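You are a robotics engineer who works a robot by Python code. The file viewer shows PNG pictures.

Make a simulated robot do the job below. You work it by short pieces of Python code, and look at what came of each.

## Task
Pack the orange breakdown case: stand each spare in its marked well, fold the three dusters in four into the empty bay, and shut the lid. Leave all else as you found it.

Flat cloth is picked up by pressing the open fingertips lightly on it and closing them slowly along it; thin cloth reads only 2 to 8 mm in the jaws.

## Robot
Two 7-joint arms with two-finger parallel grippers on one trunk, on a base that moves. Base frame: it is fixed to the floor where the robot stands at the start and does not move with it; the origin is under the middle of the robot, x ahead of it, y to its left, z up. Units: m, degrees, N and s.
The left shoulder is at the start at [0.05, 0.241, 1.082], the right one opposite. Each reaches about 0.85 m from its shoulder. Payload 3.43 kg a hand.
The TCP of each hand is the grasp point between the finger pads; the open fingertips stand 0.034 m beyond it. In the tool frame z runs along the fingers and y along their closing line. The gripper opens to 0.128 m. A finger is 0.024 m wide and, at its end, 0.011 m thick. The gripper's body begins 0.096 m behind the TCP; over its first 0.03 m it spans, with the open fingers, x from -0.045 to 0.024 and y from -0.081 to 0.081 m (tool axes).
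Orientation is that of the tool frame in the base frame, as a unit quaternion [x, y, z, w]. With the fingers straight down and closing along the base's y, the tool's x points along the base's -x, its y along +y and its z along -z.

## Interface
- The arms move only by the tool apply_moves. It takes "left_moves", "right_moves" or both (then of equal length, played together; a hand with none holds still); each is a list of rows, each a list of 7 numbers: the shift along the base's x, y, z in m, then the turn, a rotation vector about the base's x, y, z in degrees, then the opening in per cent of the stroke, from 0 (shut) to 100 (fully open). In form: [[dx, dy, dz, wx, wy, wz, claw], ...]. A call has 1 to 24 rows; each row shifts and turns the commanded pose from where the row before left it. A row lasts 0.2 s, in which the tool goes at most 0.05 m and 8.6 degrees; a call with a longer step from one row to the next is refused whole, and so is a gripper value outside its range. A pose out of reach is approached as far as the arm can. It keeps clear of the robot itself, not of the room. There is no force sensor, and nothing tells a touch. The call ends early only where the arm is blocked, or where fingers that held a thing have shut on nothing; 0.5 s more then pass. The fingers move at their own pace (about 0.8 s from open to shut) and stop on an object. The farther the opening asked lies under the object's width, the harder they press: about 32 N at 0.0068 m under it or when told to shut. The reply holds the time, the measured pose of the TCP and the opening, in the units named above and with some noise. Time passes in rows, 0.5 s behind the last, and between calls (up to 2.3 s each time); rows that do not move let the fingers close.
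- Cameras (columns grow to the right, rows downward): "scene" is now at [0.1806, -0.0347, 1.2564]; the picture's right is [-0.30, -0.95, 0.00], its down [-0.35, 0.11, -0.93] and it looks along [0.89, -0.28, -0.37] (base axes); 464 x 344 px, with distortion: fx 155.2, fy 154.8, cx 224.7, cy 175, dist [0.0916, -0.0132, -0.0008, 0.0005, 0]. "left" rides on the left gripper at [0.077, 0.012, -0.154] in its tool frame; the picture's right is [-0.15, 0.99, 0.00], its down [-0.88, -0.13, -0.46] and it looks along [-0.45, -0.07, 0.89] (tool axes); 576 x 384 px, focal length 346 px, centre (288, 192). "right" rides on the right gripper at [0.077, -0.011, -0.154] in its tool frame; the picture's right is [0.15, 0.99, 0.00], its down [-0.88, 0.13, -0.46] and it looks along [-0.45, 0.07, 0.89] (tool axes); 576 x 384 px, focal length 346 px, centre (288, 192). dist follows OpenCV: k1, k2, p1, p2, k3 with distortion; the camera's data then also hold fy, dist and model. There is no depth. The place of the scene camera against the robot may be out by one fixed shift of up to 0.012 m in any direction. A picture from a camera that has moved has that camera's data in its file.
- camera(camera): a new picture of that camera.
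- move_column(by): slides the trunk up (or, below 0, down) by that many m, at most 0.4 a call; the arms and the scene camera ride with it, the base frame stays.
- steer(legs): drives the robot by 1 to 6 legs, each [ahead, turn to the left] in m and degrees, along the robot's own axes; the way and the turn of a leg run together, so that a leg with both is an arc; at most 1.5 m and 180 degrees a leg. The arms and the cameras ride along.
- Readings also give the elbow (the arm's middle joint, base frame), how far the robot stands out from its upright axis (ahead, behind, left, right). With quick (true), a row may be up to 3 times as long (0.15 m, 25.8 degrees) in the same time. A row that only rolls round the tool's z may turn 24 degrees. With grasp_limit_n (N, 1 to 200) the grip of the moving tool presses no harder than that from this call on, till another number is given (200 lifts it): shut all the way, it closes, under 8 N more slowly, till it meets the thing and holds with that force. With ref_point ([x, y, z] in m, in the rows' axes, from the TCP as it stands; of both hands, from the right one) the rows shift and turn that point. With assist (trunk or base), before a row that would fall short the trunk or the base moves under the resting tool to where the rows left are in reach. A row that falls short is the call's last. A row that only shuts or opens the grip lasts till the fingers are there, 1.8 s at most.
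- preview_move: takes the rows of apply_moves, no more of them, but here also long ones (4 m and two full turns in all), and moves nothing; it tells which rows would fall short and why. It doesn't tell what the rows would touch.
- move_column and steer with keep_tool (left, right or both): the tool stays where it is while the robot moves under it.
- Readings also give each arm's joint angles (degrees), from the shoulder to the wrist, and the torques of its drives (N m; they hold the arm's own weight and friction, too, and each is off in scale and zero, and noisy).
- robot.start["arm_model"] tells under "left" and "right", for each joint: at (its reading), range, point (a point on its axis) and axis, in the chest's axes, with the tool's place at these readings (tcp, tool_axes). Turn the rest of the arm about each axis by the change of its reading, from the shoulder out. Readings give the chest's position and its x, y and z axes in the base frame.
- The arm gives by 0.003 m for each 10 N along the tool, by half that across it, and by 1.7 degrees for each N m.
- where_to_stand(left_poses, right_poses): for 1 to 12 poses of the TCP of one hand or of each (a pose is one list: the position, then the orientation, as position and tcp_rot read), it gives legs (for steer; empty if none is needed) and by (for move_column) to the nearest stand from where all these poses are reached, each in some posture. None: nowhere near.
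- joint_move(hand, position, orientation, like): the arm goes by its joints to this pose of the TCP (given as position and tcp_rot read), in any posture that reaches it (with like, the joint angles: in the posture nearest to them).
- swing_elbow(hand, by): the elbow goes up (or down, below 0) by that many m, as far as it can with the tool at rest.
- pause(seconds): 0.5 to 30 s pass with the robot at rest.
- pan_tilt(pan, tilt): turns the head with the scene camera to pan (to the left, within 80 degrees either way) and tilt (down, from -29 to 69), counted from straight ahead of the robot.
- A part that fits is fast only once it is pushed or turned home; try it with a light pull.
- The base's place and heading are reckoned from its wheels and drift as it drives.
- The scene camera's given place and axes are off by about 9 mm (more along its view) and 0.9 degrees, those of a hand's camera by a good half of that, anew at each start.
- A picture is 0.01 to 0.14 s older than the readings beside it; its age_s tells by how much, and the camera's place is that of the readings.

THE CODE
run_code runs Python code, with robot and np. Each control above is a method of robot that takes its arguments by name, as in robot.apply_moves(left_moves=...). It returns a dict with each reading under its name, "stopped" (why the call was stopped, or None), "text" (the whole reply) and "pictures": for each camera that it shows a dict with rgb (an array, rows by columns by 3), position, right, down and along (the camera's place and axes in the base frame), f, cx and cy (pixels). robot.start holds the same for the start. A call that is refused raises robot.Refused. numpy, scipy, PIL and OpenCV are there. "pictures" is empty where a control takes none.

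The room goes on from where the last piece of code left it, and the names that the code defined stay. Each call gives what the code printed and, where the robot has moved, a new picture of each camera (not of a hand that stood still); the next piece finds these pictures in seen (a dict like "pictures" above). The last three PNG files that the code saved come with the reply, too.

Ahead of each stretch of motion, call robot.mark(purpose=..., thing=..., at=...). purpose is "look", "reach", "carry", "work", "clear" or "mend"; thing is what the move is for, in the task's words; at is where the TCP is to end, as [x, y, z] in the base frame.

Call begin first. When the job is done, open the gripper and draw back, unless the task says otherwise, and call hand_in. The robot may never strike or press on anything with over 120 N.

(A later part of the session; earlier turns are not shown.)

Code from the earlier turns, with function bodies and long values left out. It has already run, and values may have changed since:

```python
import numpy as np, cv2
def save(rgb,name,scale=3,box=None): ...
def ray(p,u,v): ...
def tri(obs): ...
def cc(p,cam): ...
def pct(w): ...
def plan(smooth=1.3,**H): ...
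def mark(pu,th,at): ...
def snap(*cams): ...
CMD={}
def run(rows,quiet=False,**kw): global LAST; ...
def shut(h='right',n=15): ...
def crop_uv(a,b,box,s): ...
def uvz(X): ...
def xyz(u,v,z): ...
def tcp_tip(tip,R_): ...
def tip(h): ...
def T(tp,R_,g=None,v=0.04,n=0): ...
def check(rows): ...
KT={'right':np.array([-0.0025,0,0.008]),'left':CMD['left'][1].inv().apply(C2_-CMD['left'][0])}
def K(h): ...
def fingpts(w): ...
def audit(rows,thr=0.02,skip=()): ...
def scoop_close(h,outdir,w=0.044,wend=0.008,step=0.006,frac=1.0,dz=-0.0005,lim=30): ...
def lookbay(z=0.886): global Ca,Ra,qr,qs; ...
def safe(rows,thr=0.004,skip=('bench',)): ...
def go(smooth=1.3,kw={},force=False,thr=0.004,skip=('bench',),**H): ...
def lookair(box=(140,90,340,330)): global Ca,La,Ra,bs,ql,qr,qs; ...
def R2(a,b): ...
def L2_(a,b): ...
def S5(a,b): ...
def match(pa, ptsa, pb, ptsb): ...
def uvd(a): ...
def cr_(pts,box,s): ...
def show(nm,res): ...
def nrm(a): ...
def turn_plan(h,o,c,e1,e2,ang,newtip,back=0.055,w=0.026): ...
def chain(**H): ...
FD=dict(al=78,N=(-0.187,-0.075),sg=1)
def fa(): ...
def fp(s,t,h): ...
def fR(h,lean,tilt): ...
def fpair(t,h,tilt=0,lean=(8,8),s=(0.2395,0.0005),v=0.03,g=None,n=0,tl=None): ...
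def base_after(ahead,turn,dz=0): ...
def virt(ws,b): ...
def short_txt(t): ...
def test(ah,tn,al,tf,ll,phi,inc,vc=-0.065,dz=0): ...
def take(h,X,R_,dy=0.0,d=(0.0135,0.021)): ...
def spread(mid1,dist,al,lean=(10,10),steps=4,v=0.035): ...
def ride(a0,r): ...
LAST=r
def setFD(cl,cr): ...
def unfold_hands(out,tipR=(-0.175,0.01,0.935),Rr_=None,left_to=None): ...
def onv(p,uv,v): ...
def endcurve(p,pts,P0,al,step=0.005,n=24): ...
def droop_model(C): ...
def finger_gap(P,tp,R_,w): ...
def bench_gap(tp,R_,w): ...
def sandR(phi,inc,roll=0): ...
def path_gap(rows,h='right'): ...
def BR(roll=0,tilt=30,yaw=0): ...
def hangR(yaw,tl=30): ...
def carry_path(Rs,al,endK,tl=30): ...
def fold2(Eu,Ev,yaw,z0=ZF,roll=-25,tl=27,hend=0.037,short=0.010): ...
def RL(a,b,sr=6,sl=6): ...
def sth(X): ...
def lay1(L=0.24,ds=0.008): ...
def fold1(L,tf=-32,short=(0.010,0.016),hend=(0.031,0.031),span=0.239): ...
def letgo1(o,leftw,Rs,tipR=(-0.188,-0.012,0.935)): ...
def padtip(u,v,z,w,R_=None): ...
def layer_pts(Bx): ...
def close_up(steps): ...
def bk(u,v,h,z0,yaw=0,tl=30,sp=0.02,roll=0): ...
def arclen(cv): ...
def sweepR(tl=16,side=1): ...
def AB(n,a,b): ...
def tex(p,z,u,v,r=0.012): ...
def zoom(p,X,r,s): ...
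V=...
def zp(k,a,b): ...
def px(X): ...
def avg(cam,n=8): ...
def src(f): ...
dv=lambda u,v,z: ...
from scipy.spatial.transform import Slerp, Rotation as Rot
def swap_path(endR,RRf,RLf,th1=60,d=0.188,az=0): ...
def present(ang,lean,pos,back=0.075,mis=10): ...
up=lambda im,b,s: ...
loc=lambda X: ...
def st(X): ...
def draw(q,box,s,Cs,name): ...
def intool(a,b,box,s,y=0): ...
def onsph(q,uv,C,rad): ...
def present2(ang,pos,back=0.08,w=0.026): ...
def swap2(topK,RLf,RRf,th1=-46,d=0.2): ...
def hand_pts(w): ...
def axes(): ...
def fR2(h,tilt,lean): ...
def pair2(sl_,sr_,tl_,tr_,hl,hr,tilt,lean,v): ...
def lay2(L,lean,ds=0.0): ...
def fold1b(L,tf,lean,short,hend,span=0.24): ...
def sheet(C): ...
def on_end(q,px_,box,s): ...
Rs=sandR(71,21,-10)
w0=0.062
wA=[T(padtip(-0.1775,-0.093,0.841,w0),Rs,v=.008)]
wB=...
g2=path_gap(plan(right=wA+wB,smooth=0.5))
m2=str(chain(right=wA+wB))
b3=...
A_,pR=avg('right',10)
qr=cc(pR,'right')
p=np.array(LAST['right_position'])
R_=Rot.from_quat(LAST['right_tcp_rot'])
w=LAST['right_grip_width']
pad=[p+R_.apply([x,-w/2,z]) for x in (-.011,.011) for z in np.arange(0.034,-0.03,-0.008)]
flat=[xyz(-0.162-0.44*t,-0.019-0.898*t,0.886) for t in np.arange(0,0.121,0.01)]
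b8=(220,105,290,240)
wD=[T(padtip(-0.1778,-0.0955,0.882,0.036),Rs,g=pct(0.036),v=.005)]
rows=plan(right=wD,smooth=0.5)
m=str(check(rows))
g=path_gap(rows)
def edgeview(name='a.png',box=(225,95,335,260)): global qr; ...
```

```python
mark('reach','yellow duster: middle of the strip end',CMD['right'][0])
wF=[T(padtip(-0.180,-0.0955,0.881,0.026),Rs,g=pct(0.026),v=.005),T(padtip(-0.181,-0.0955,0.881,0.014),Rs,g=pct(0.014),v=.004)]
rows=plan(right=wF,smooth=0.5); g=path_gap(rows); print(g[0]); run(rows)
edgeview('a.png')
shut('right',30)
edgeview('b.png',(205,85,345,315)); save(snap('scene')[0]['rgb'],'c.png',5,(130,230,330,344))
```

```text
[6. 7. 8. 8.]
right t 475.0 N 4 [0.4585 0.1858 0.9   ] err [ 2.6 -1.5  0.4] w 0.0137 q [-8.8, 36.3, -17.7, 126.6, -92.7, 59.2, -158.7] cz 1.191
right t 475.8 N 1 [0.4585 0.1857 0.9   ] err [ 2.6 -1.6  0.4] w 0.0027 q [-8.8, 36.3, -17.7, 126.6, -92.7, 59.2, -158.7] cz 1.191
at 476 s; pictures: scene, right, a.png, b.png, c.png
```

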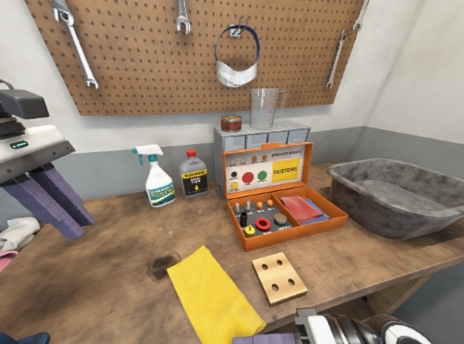

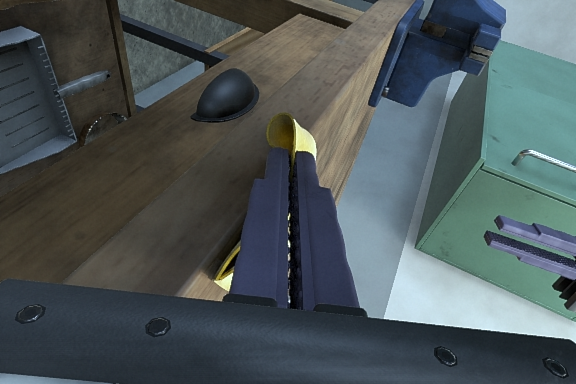

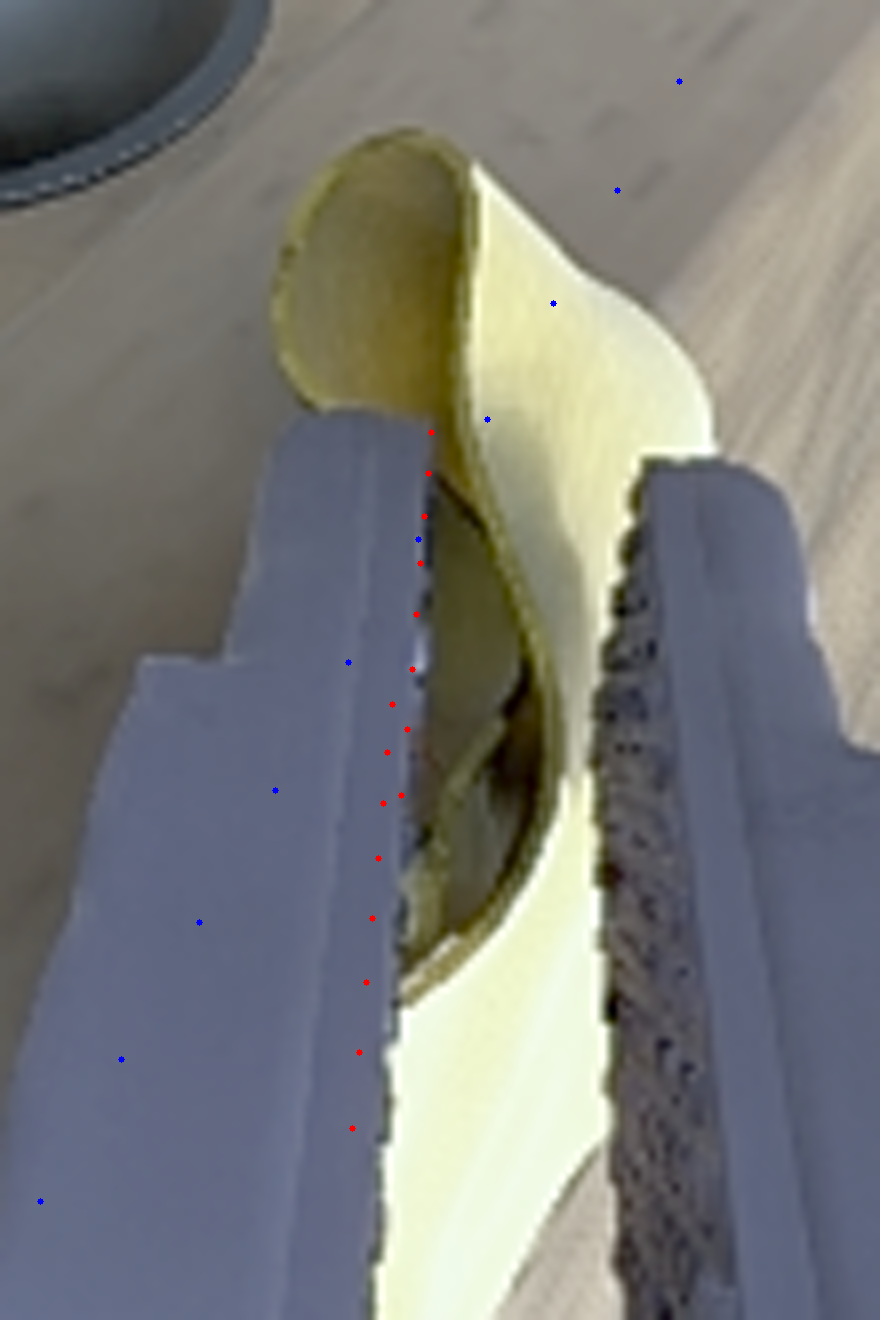

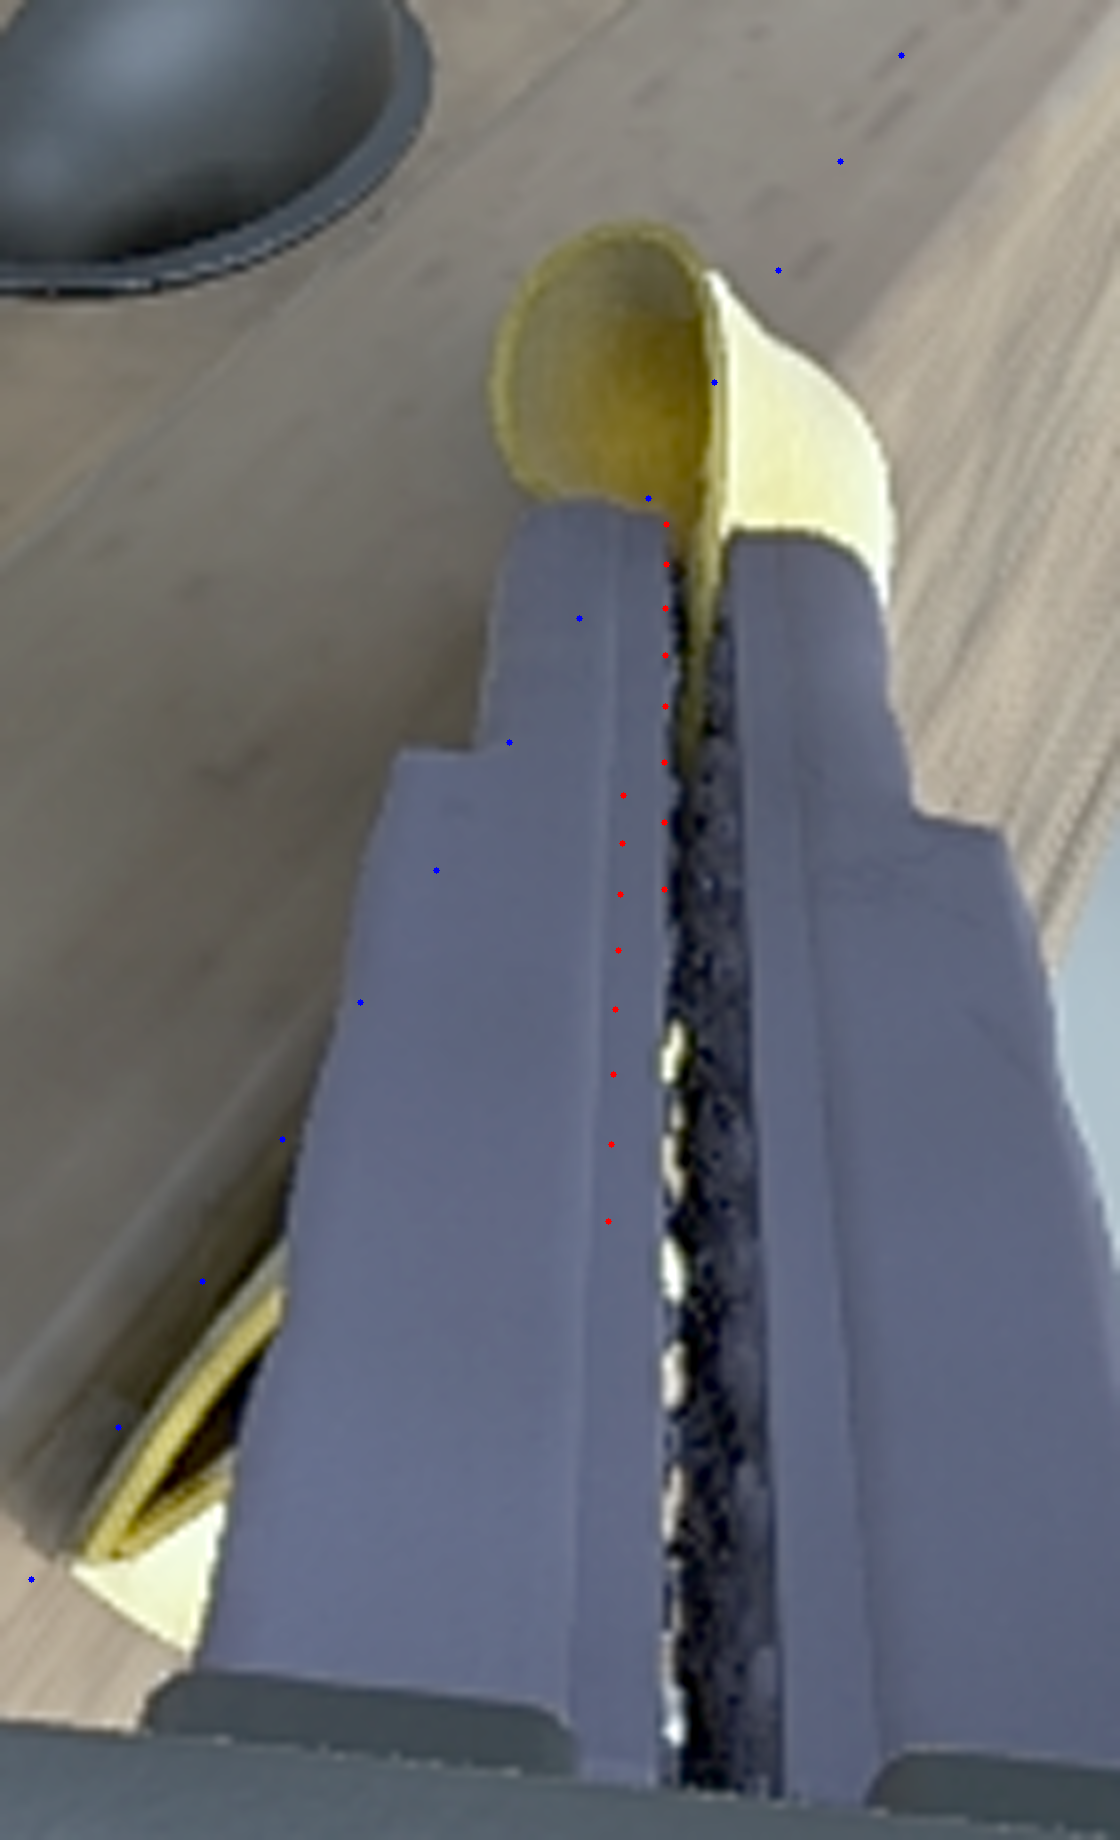

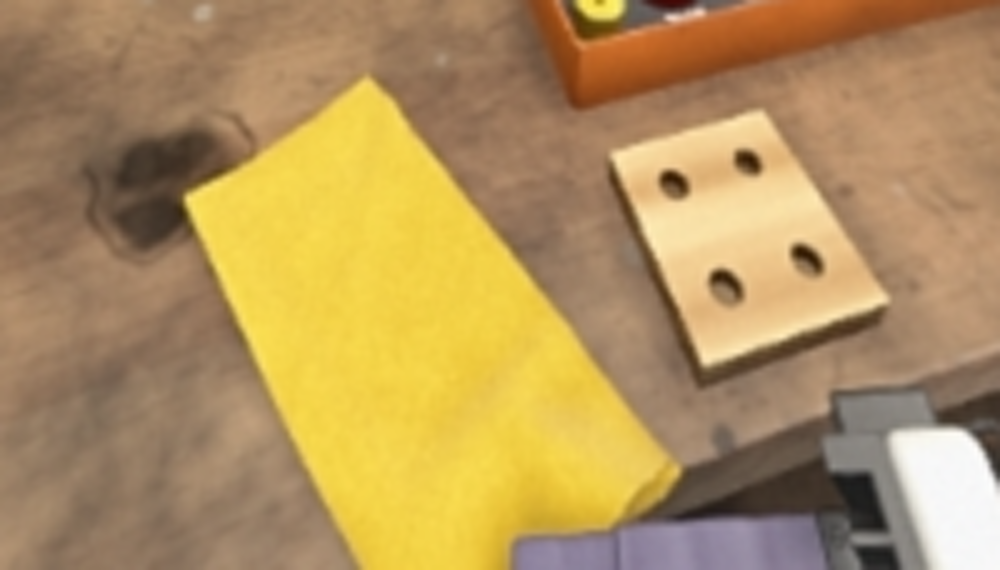

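```python
KT['right']=np.array([0.002,0,0.015])
wc=carry_path(Rs,FD['al'],xyz(0.095,0.243,1.225),tl=40)
for w in wc: print(np.round(uvz(w['p']+w['R'].apply(KT['right'])),3),np.round(uvd(w['R'].apply([0,0,1])),2),np.round(uvd(w['R'].apply([1,0,0])),2),np.round(uvd(w['R'].apply([0,1,0])),2),w['v'])
rows=plan(right=wc); print(len(rows['right'])); print(check(rows)); audit(rows,thr=0.04); print(path_gap({'right':rows['right'][:8]})[0])
p,R_=CMD['right']; ks=[]
for r_ in rows['right']:
    p=p+np.array(r_[:3]); R_=Rot.from_rotvec(r_[3:6],degrees=True)*R_; ks.append(uvz(p+R_.apply(KT['right'])))
print(np.round(ks,3)[:20])
```

```text
[-0.177 -0.085  0.936] [ 0.17 -0.81 -0.56] [-0.98 -0.22  0.01] [ 0.13 -0.54  0.83] 0.02
[-0.122 -0.115  1.036] [-0.24 -0.54 -0.8 ] [-0.88 -0.23  0.41] [ 0.41 -0.81  0.43] 0.03
[-0.063 -0.112  1.146] [-0.45 -0.46 -0.77] [-0.53 -0.55  0.64] [ 0.72 -0.69  0.  ] 0.035
[-0.025 -0.01   1.231] [ 0.27 -0.58 -0.77] [ 0.32 -0.69  0.64] [0.91 0.42 0.  ] 0.035
[0.095 0.243 1.225] [ 0.64  0.   -0.77] [ 0.77 -0.    0.64] [0. 1. 0.] 0.035
30
every row is in reach
right 30 {'bench': (-0.012, 0), 'block': (0.0271, 1)}
[  8.  19.  35.  54.  73.  93. 114. 137.]
[[-0.187 -0.083  0.901]
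 [-0.182 -0.084  0.918]
 [-0.176 -0.086  0.936]
 [-0.166 -0.091  0.956]
 [-0.154 -0.098  0.977]
 [-0.142 -0.104  0.999]
 [-0.131 -0.111  1.02 ]
 [-0.118 -0.114  1.043]
 [-0.104 -0.114  1.069]
 [-0.09  -0.113  1.095]
 [-0.076 -0.113  1.121]
 [-0.064 -0.11   1.144]
 [-0.058 -0.101  1.156]
 [-0.054 -0.09   1.165]
 [-0.05  -0.079  1.175]
 [-0.046 -0.068  1.184]
 [-0.041 -0.057  1.194]
 [-0.037 -0.045  1.203]
 [-0.033 -0.033  1.213]
 [-0.028 -0.021  1.222]]
at 476 s; pictures: scene
```

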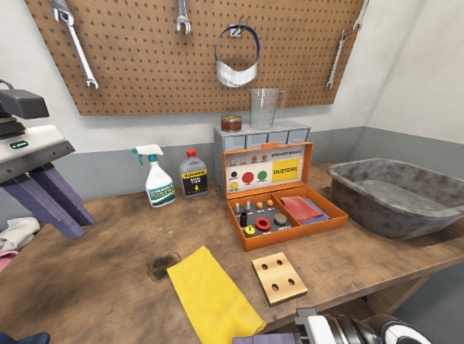

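```python
n1=18
mark('carry','yellow duster',wc[-1]['p'])
rest={'right':rows['right'][n1:]}
run({'right':rows['right'][:n1]})
```

```text
right t 479.9 N 18 [0.6088 0.1363 1.2144] err [ 2.9 -1.9  1. ] w 0.0027 q [103.6, 32.2, -72.4, 81.0, -52.8, 87.6, -40.7] cz 1.1916
at 480 s; pictures: scene, right
```

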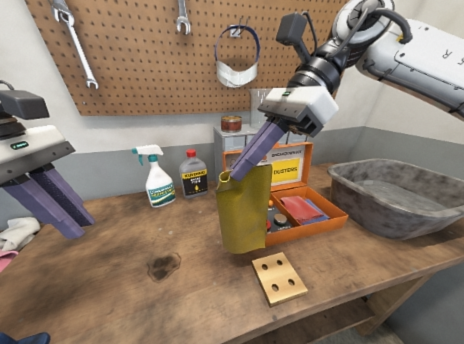

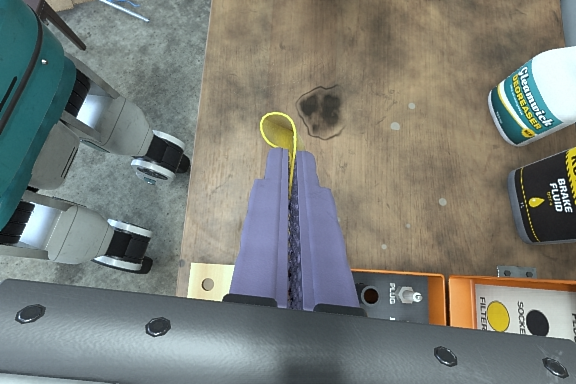

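```python
B_,pS=avg('scene',6); A_,pR=avg('right',4); qs=cc(pS,'scene'); qr=cc(pR,'right')
bs=(195,150,295,285); save(B_,'a.png',9,bs); save(A_,'b.png',7,(225,70,365,220))
p=np.array(LAST['right_position']); R_=Rot.from_quat(LAST['right_tcp_rot'])
print(np.round(R_.inv().apply([0,0,-1]),3), np.round(R_.inv().apply(qs['position']-p),3), np.round(uvz(K('right')),3), np.round(uvd(R_.apply([0,1,0])),2))
```

```text
[-0.639  0.02   0.769] [ 0.152 -0.262 -0.035] [-0.037 -0.045  1.203] [ 1.    0.06 -0.02]
at 481 s; pictures: a.png, b.png
```

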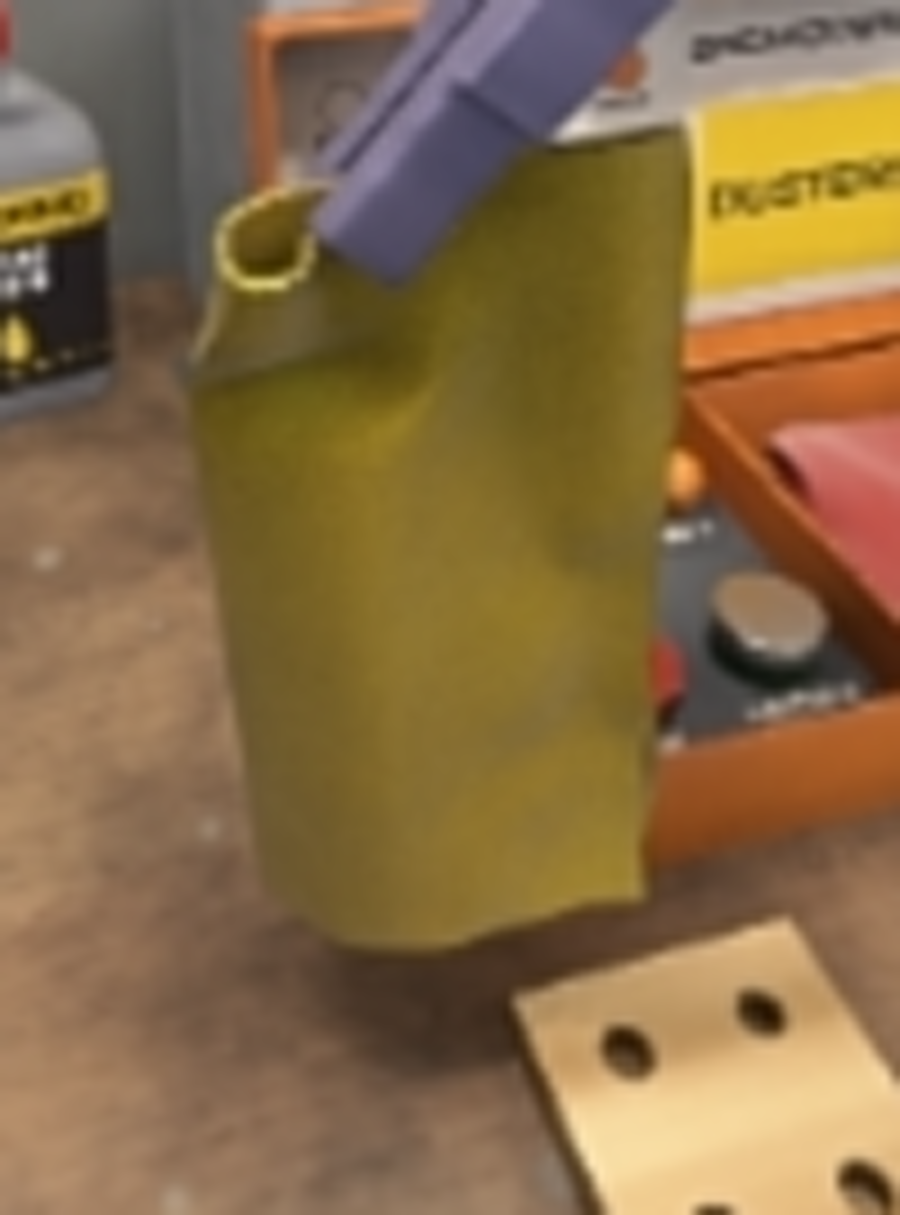

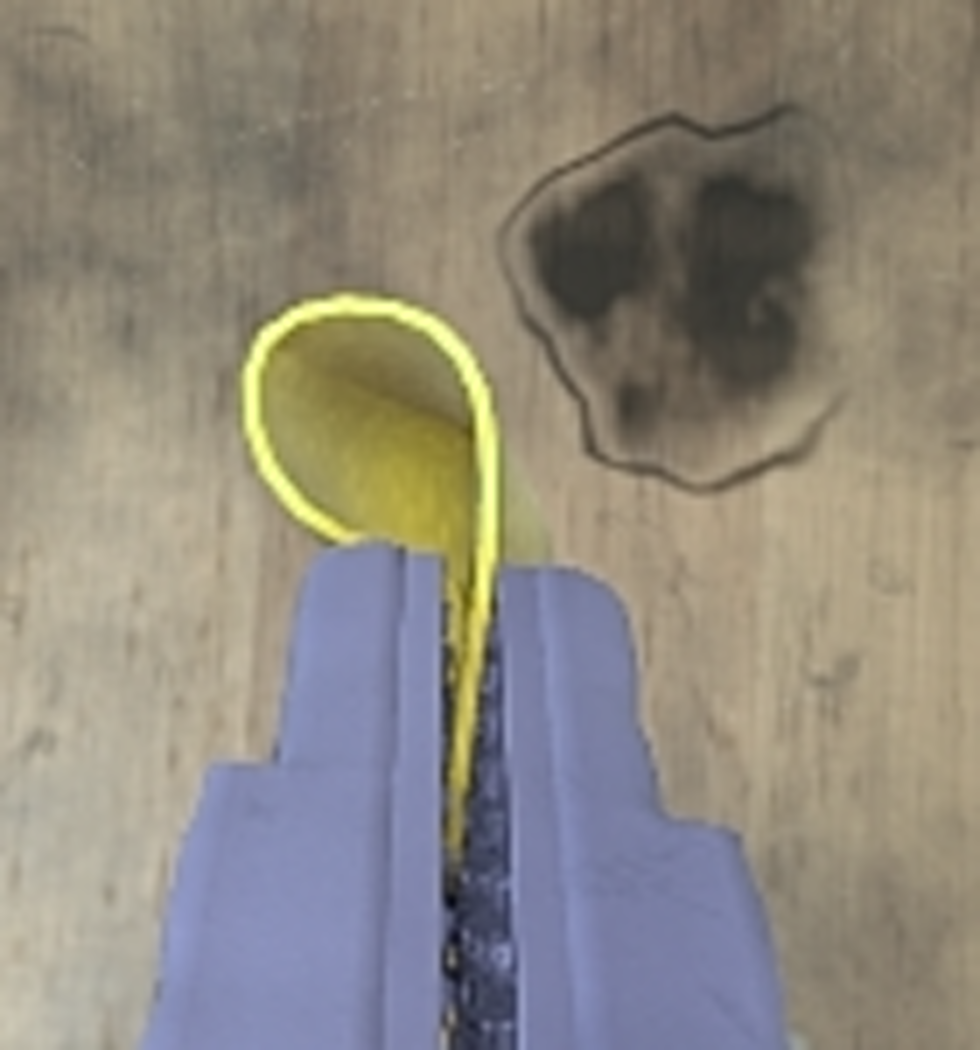

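```python
import inspect
print(check(rest)); audit(rest)
r=run(rest)
print(uvz(K('right')))
Ca,Ra=snap('scene','right'); qs=cc(Ca,'scene')
save(Ca['rgb'],'a.png',5,(230,60,464,300)); save(Ra['rgb'],'b.png',2)
```

```text
every row is in reach
right 12 {}
right t 484.3 N 12 [ 0.7025 -0.1514  1.2351] err [ 2.8 -2.1 -0.1] w 0.0027 q [114.1, 45.6, -85.8, 75.2, -90.7, 77.1, 19.7] cz 1.1916
[0.095 0.243 1.225]
at 484 s; pictures: scene, right, a.png, b.png
```

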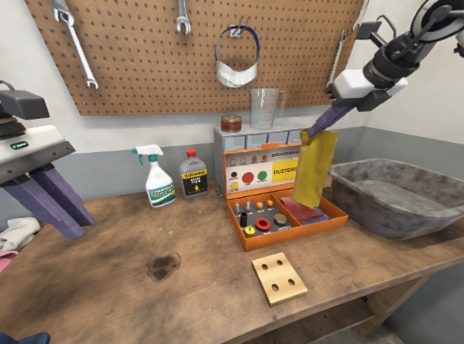

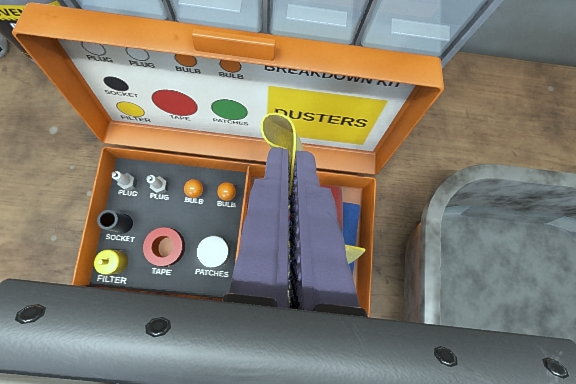

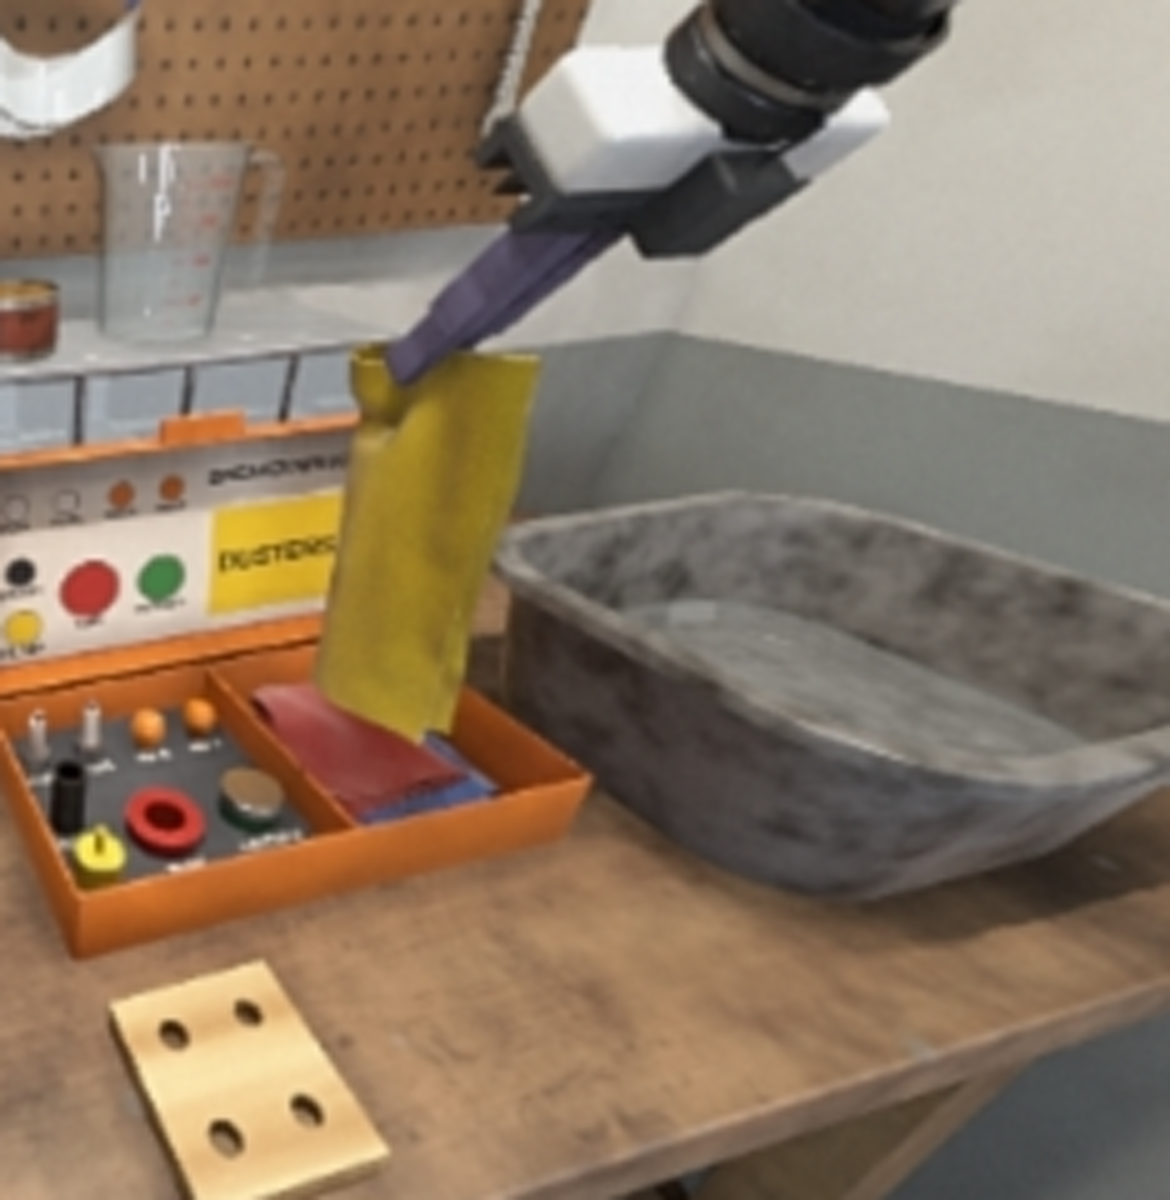

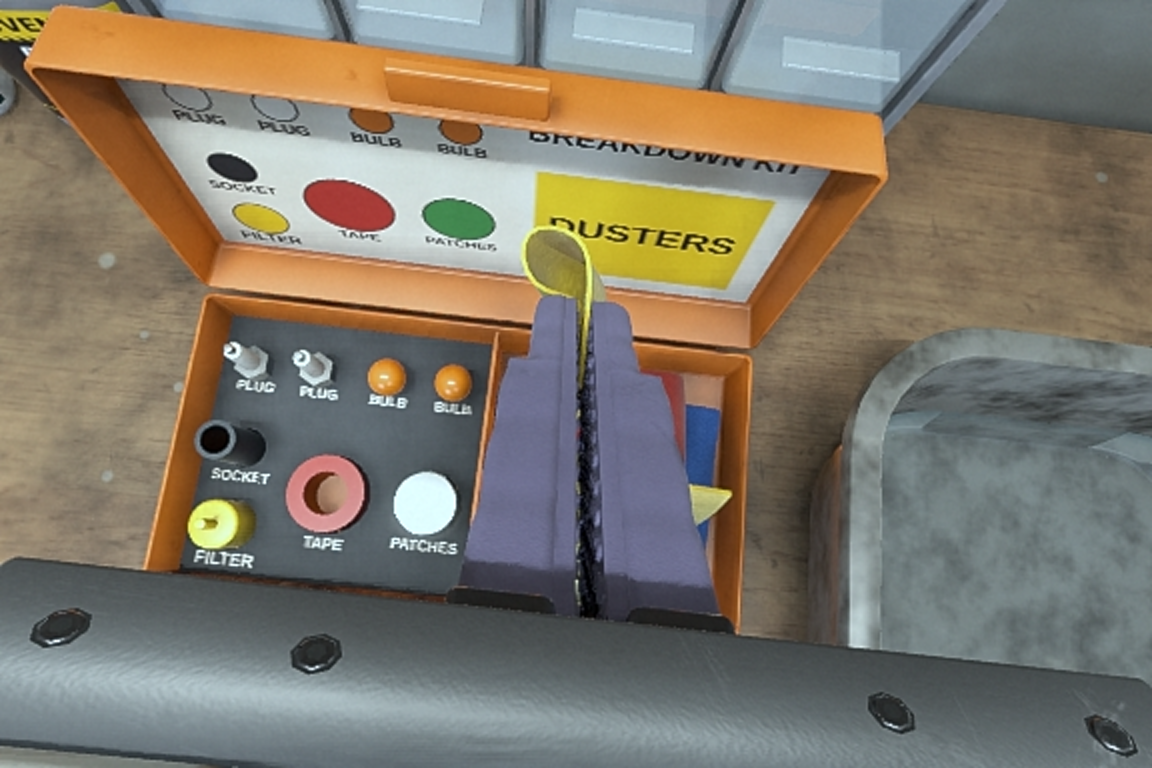

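```python
rgb,Cp=avg('scene',6); qs=cc(Cp,'scene'); Ra=snap('right')[0]; qr=cc(Ra,'right')
save(rgb,'a.png',14,(280,120,350,225)); save(Ra['rgb'],'b.png',6,(250,100,400,320))
for n,(x,y) in dict(spine=(315,675),c1=(418,742),c2=(448,738),topopen=(540,357),topspine=(352,350)).items():
    px,py=230+x/5-0.5,60+y/5-0.5
    print(n,[np.round(uvz(onv(qs,px,py,v)),3) for v in (0.22,0.243,0.27,0.30)])
for x,y in ((418,742),(448,738)):
    X,res=tri([(qs,230+x/5-0.5,60+y/5-0.5),(qr,365.5,246)]);print(uvz(X),res)
```

```text
Traceback (most recent call last):
  File "code290", line 5, in <module>
    print(n,[np.round(uvz(onv(qs,px,py,v)),3) for v in (0.22,0.243,0.27,0.30)])
                          ~~~^^^^^^^^^^^^
TypeError: onv() takes 3 positional arguments but 4 were given
at 486 s; pictures: a.png, b.png
```

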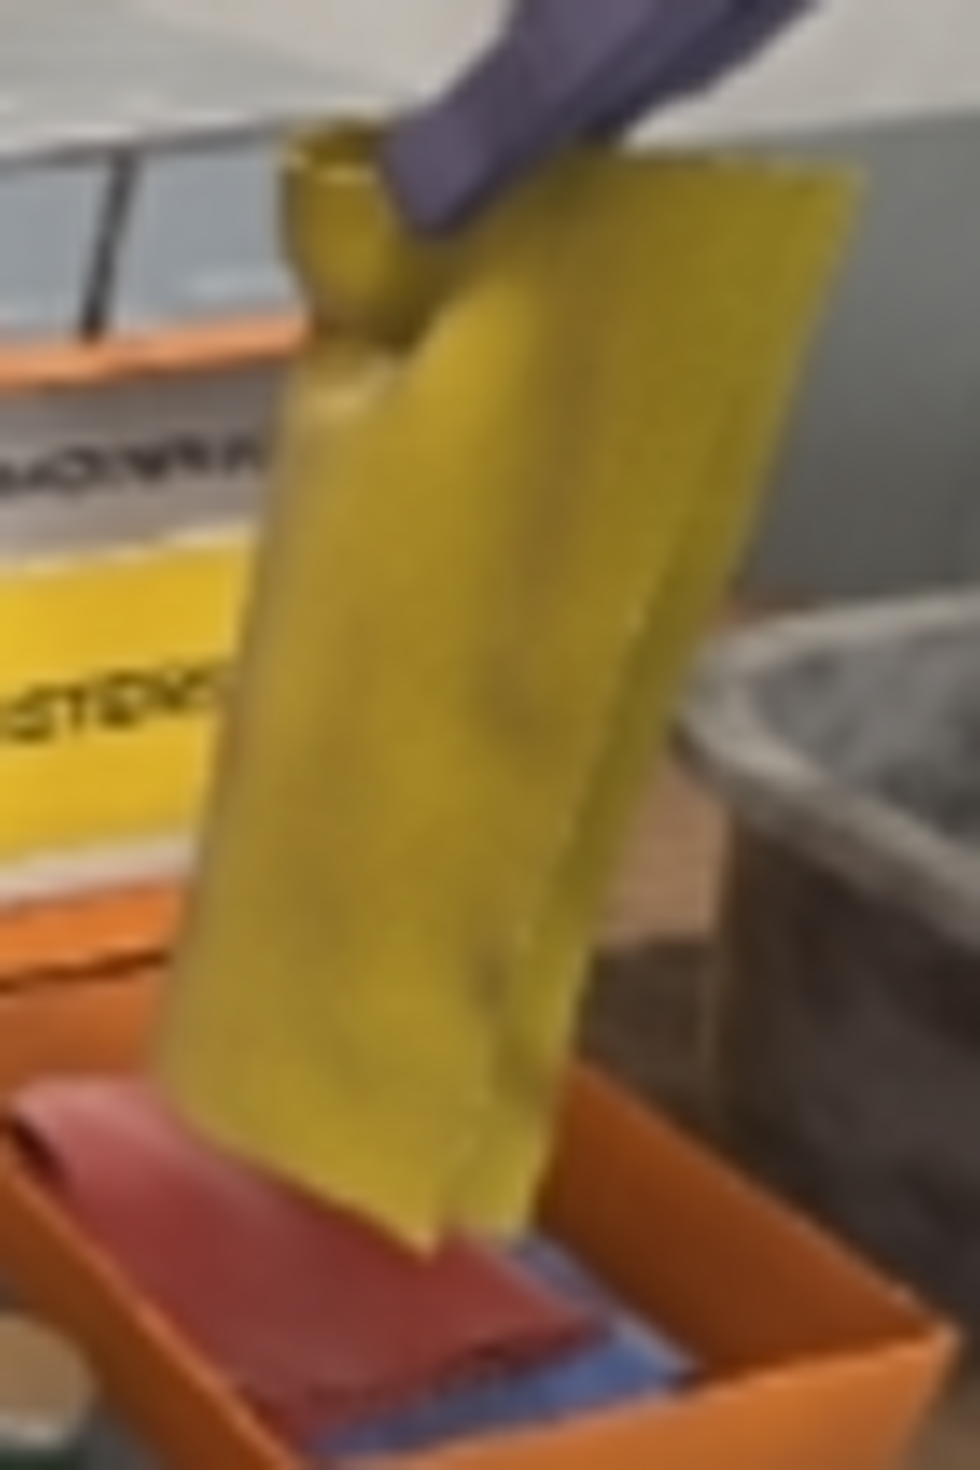

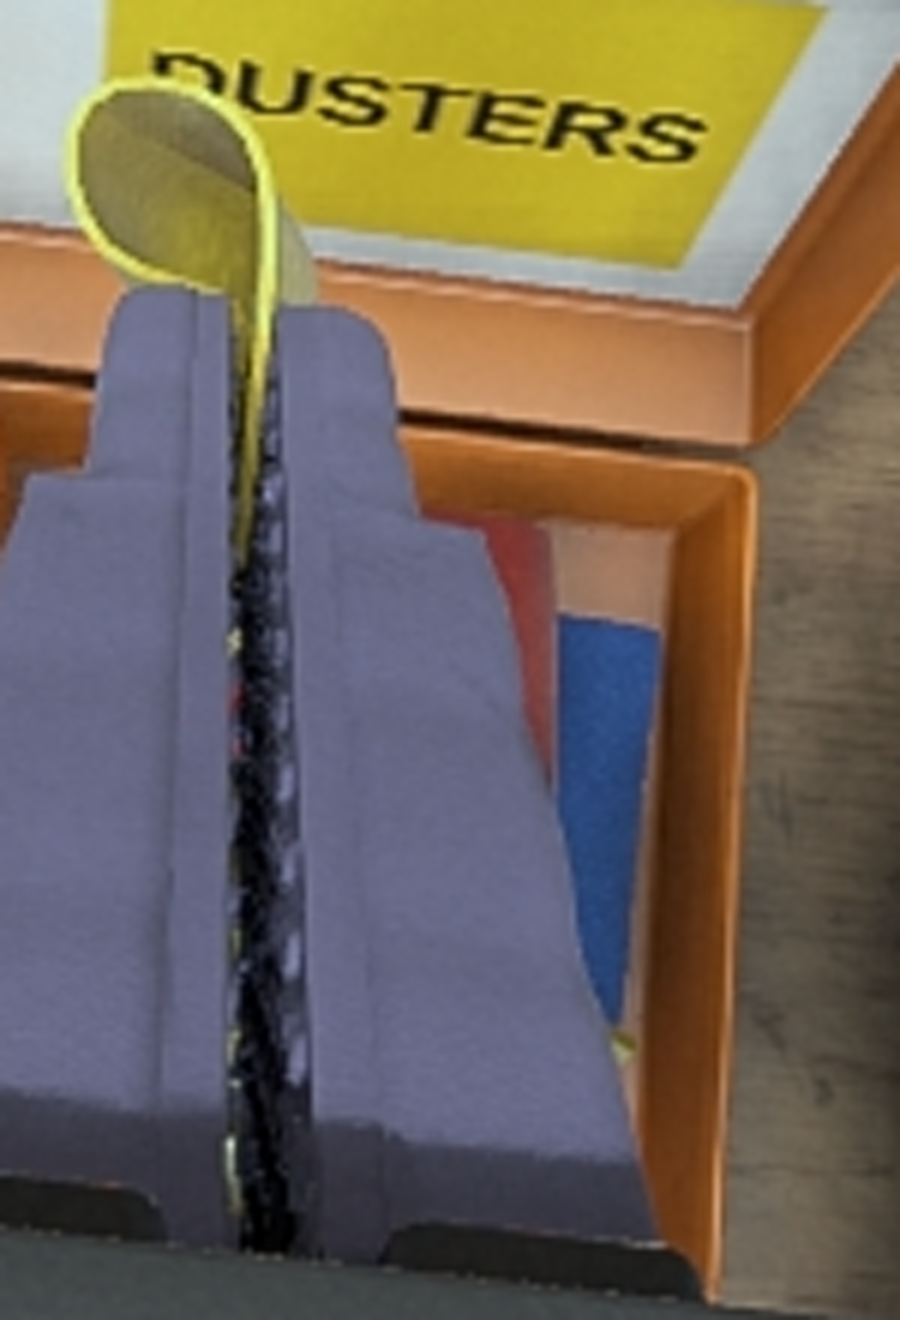

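```python
def px_(x,y,box=(280,120),s=14): return (box[0]+x/s-0.5,box[1]+y/s-0.5)
P=dict(spine=(160,1100),c1=(428,1256),c2=(522,1238),topopen=(862,172),topspine=(280,150))
for n,(x,y) in P.items():
    print(n,[np.round(uvz(onv(qs,px_(x,y),v)),3) for v in (0.22,0.243,0.27,0.30)])
for n in ('c1','c2'):
    X,res=tri([(qs,*px_(*P[n])),(qr,250+635/6-.5,100+1045/6-.5)]);print(n,uvz(X),res)
```

```text
spine [array([0.092, 0.22 , 0.978]), array([0.116, 0.243, 0.954]), array([0.144, 0.27 , 0.927]), array([0.176, 0.3  , 0.897])]
c1 [array([0.006, 0.22 , 0.999]), array([0.025, 0.243, 0.977]), array([0.047, 0.27 , 0.951]), array([0.071, 0.3  , 0.922])]
c2 [array([-0.013,  0.22 ,  1.02 ]), array([0.005, 0.243, 1.   ]), array([0.025, 0.27 , 0.976]), array([0.048, 0.3  , 0.949])]
topopen [array([-0.001,  0.22 ,  1.242]), array([0.018, 0.243, 1.235]), array([0.039, 0.27 , 1.228]), array([0.063, 0.3  , 1.219])]
topspine [array([0.129, 0.22 , 1.217]), array([0.155, 0.243, 1.209]), array([0.186, 0.27 , 1.199]), array([0.221, 0.3  , 1.189])]
c1 [0.0738 0.3496 0.9015] [0.030064142949040612, 0.030064142949040324]
c2 [0.067  0.3552 0.9145] [0.019008720167234535, 0.019008720167234622]
at 486 s; pictures: none, as the robot has not moved
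```

```python
X,res=tri([(qs,*px_(*P['topopen'])),(qr,250+635/6-.5,100+1045/6-.5)]);print(uvz(X),res)
print(uvz(K('right')),uvz(tip('right')),uvd(CMD['right'][1].apply([1,0,0])),uvd(CMD['right'][1].apply([0,1,0])),uvd(CMD['right'][1].apply([0,0,1])))
La=snap('left')[0]; ql=cc(La,'left'); save(La['rgb'],'a.png',2)
print(uvz(ql['position']) if isinstance(ql,dict) else ql)
```

```text
[0.0528 0.287  1.2228] [0.00022665132022217115, 0.00022665132022214616]
[0.095 0.243 1.225] [0.1057 0.243  1.2092] [ 0.766  -0.      0.6428] [0. 1. 0.] [ 0.6428 -0.     -0.766 ]
[-0.0238 -0.2972  1.3025]
at 486 s; pictures: a.png
```

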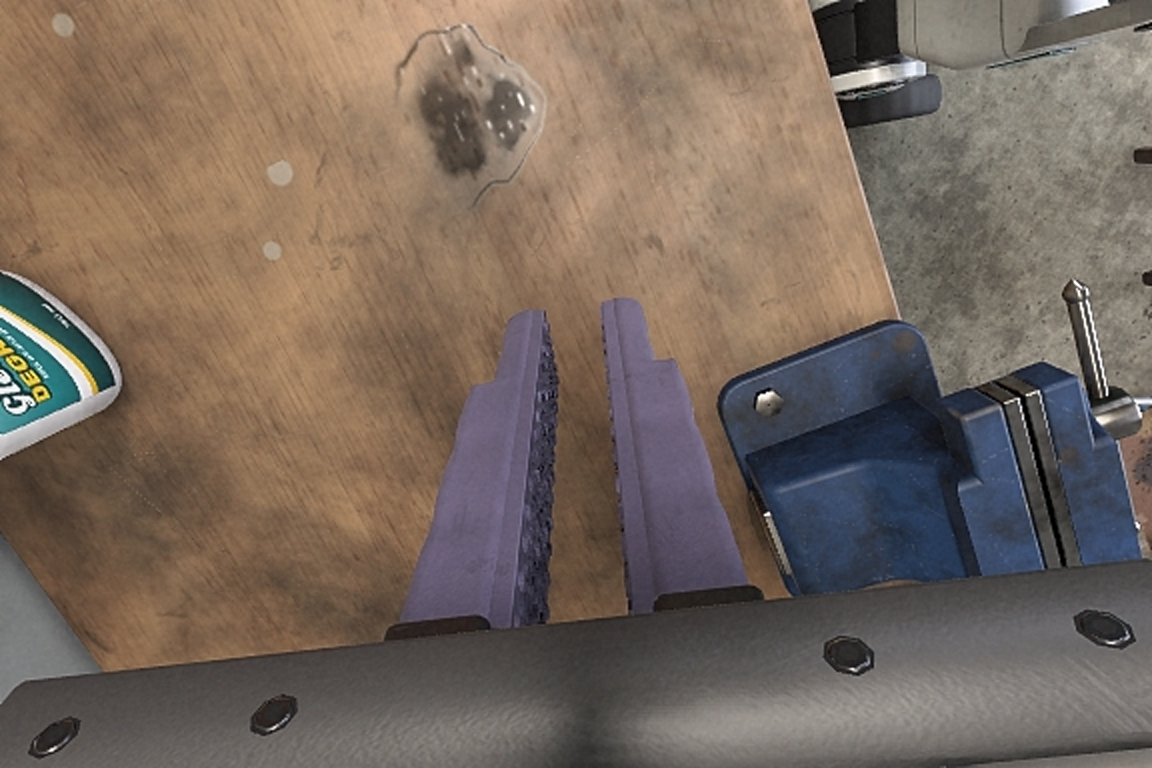

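```python
L=[]
for (u,v,col) in ((0.095,0.243,(255,0,0)),(0.053,0.287,(0,255,0)),(0.135,0.235,(0,0,255)),(0.035,0.243,(255,0,255))):
    L.append(([xyz(u,v,z) for z in np.linspace(1.225,0.965,14)],col))
L.append(([xyz(u,0.243,0.965) for u in np.linspace(0.02,0.14,7)],(0,255,255)))
qs['rgb']=rgb
draw(qs,(280,120,350,225),12,L,'a.png')
```

```text
at 486 s; pictures: a.png
```

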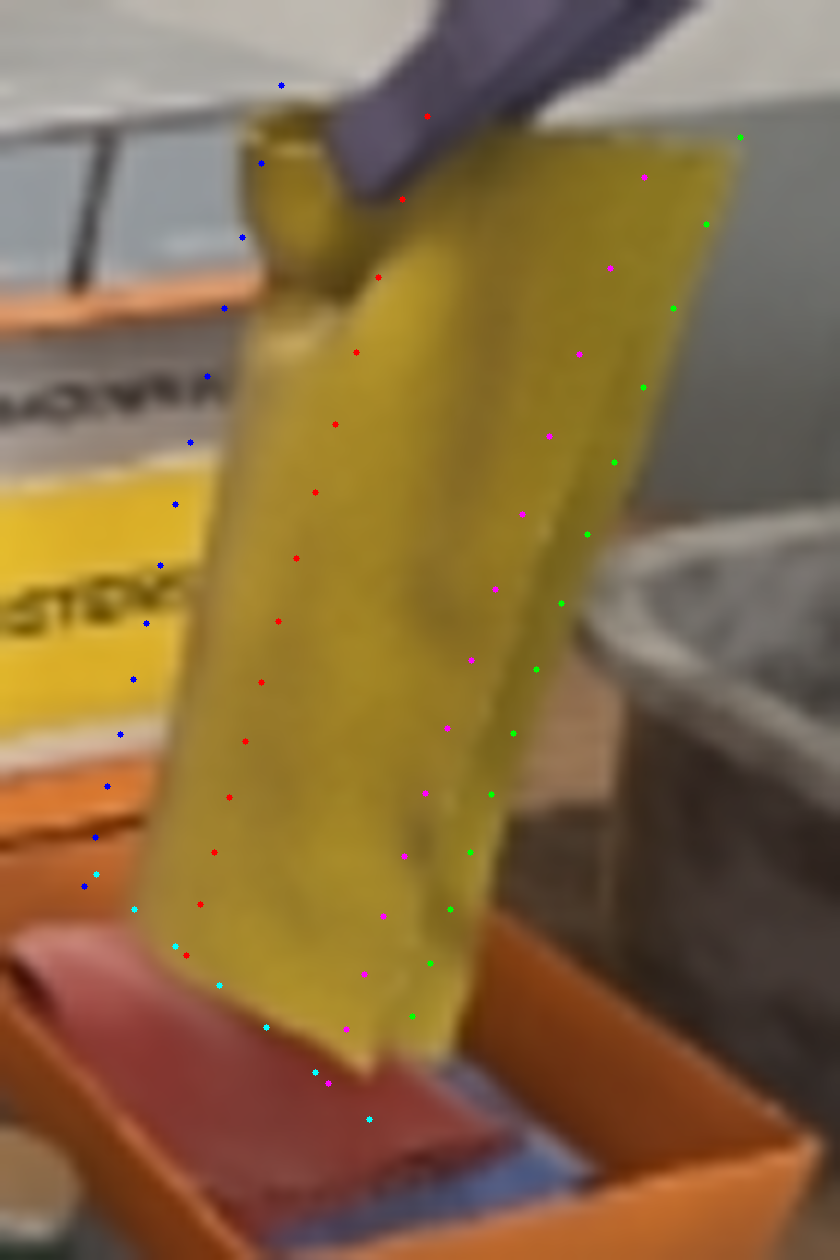

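```python
Z0=0.91
ws=[bk(0.113,0.230,0.276,Z0,2,44,.010),bk(0.114,0.268,0.256,Z0,2,44,.022),bk(0.117,0.306,0.229,Z0,2,43,.024),bk(0.122,0.374,0.138,Z0,1,42,.022)]
rows=plan(1.0,right=ws);print(check(rows));audit(rows,0.04)
mark('carry','yellow duster',tcp_tip(ws[-1]['p'],ws[-1]['R']) if 'p' in ws[-1] else xyz(0.122,0.374,1.048)) if False else None
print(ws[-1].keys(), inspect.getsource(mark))
```

```text
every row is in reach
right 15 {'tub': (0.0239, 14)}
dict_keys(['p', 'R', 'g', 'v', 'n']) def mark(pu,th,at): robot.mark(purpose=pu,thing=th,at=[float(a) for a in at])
at 486 s; pictures: scene
```

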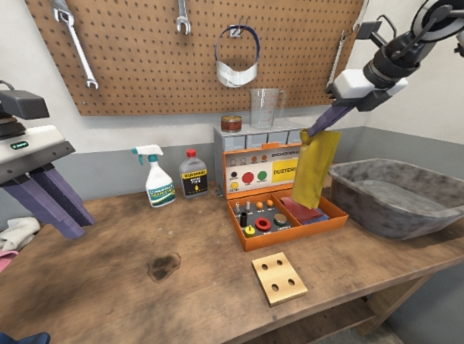

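```python
mark('carry','yellow duster',ws[-1]['p'])
r=run(rows)
lookbay(0.91)
```

```text
right t 489.7 N 15 [ 0.7157 -0.2845  1.058 ] err [ 2.3 -2.   0.2] w 0.0027 q [93.1, 53.5, -87.0, 63.8, -87.1, 53.9, -3.7] cz 1.1916
at 490 s; pictures: scene, right, a.png, b.png, c.png
```

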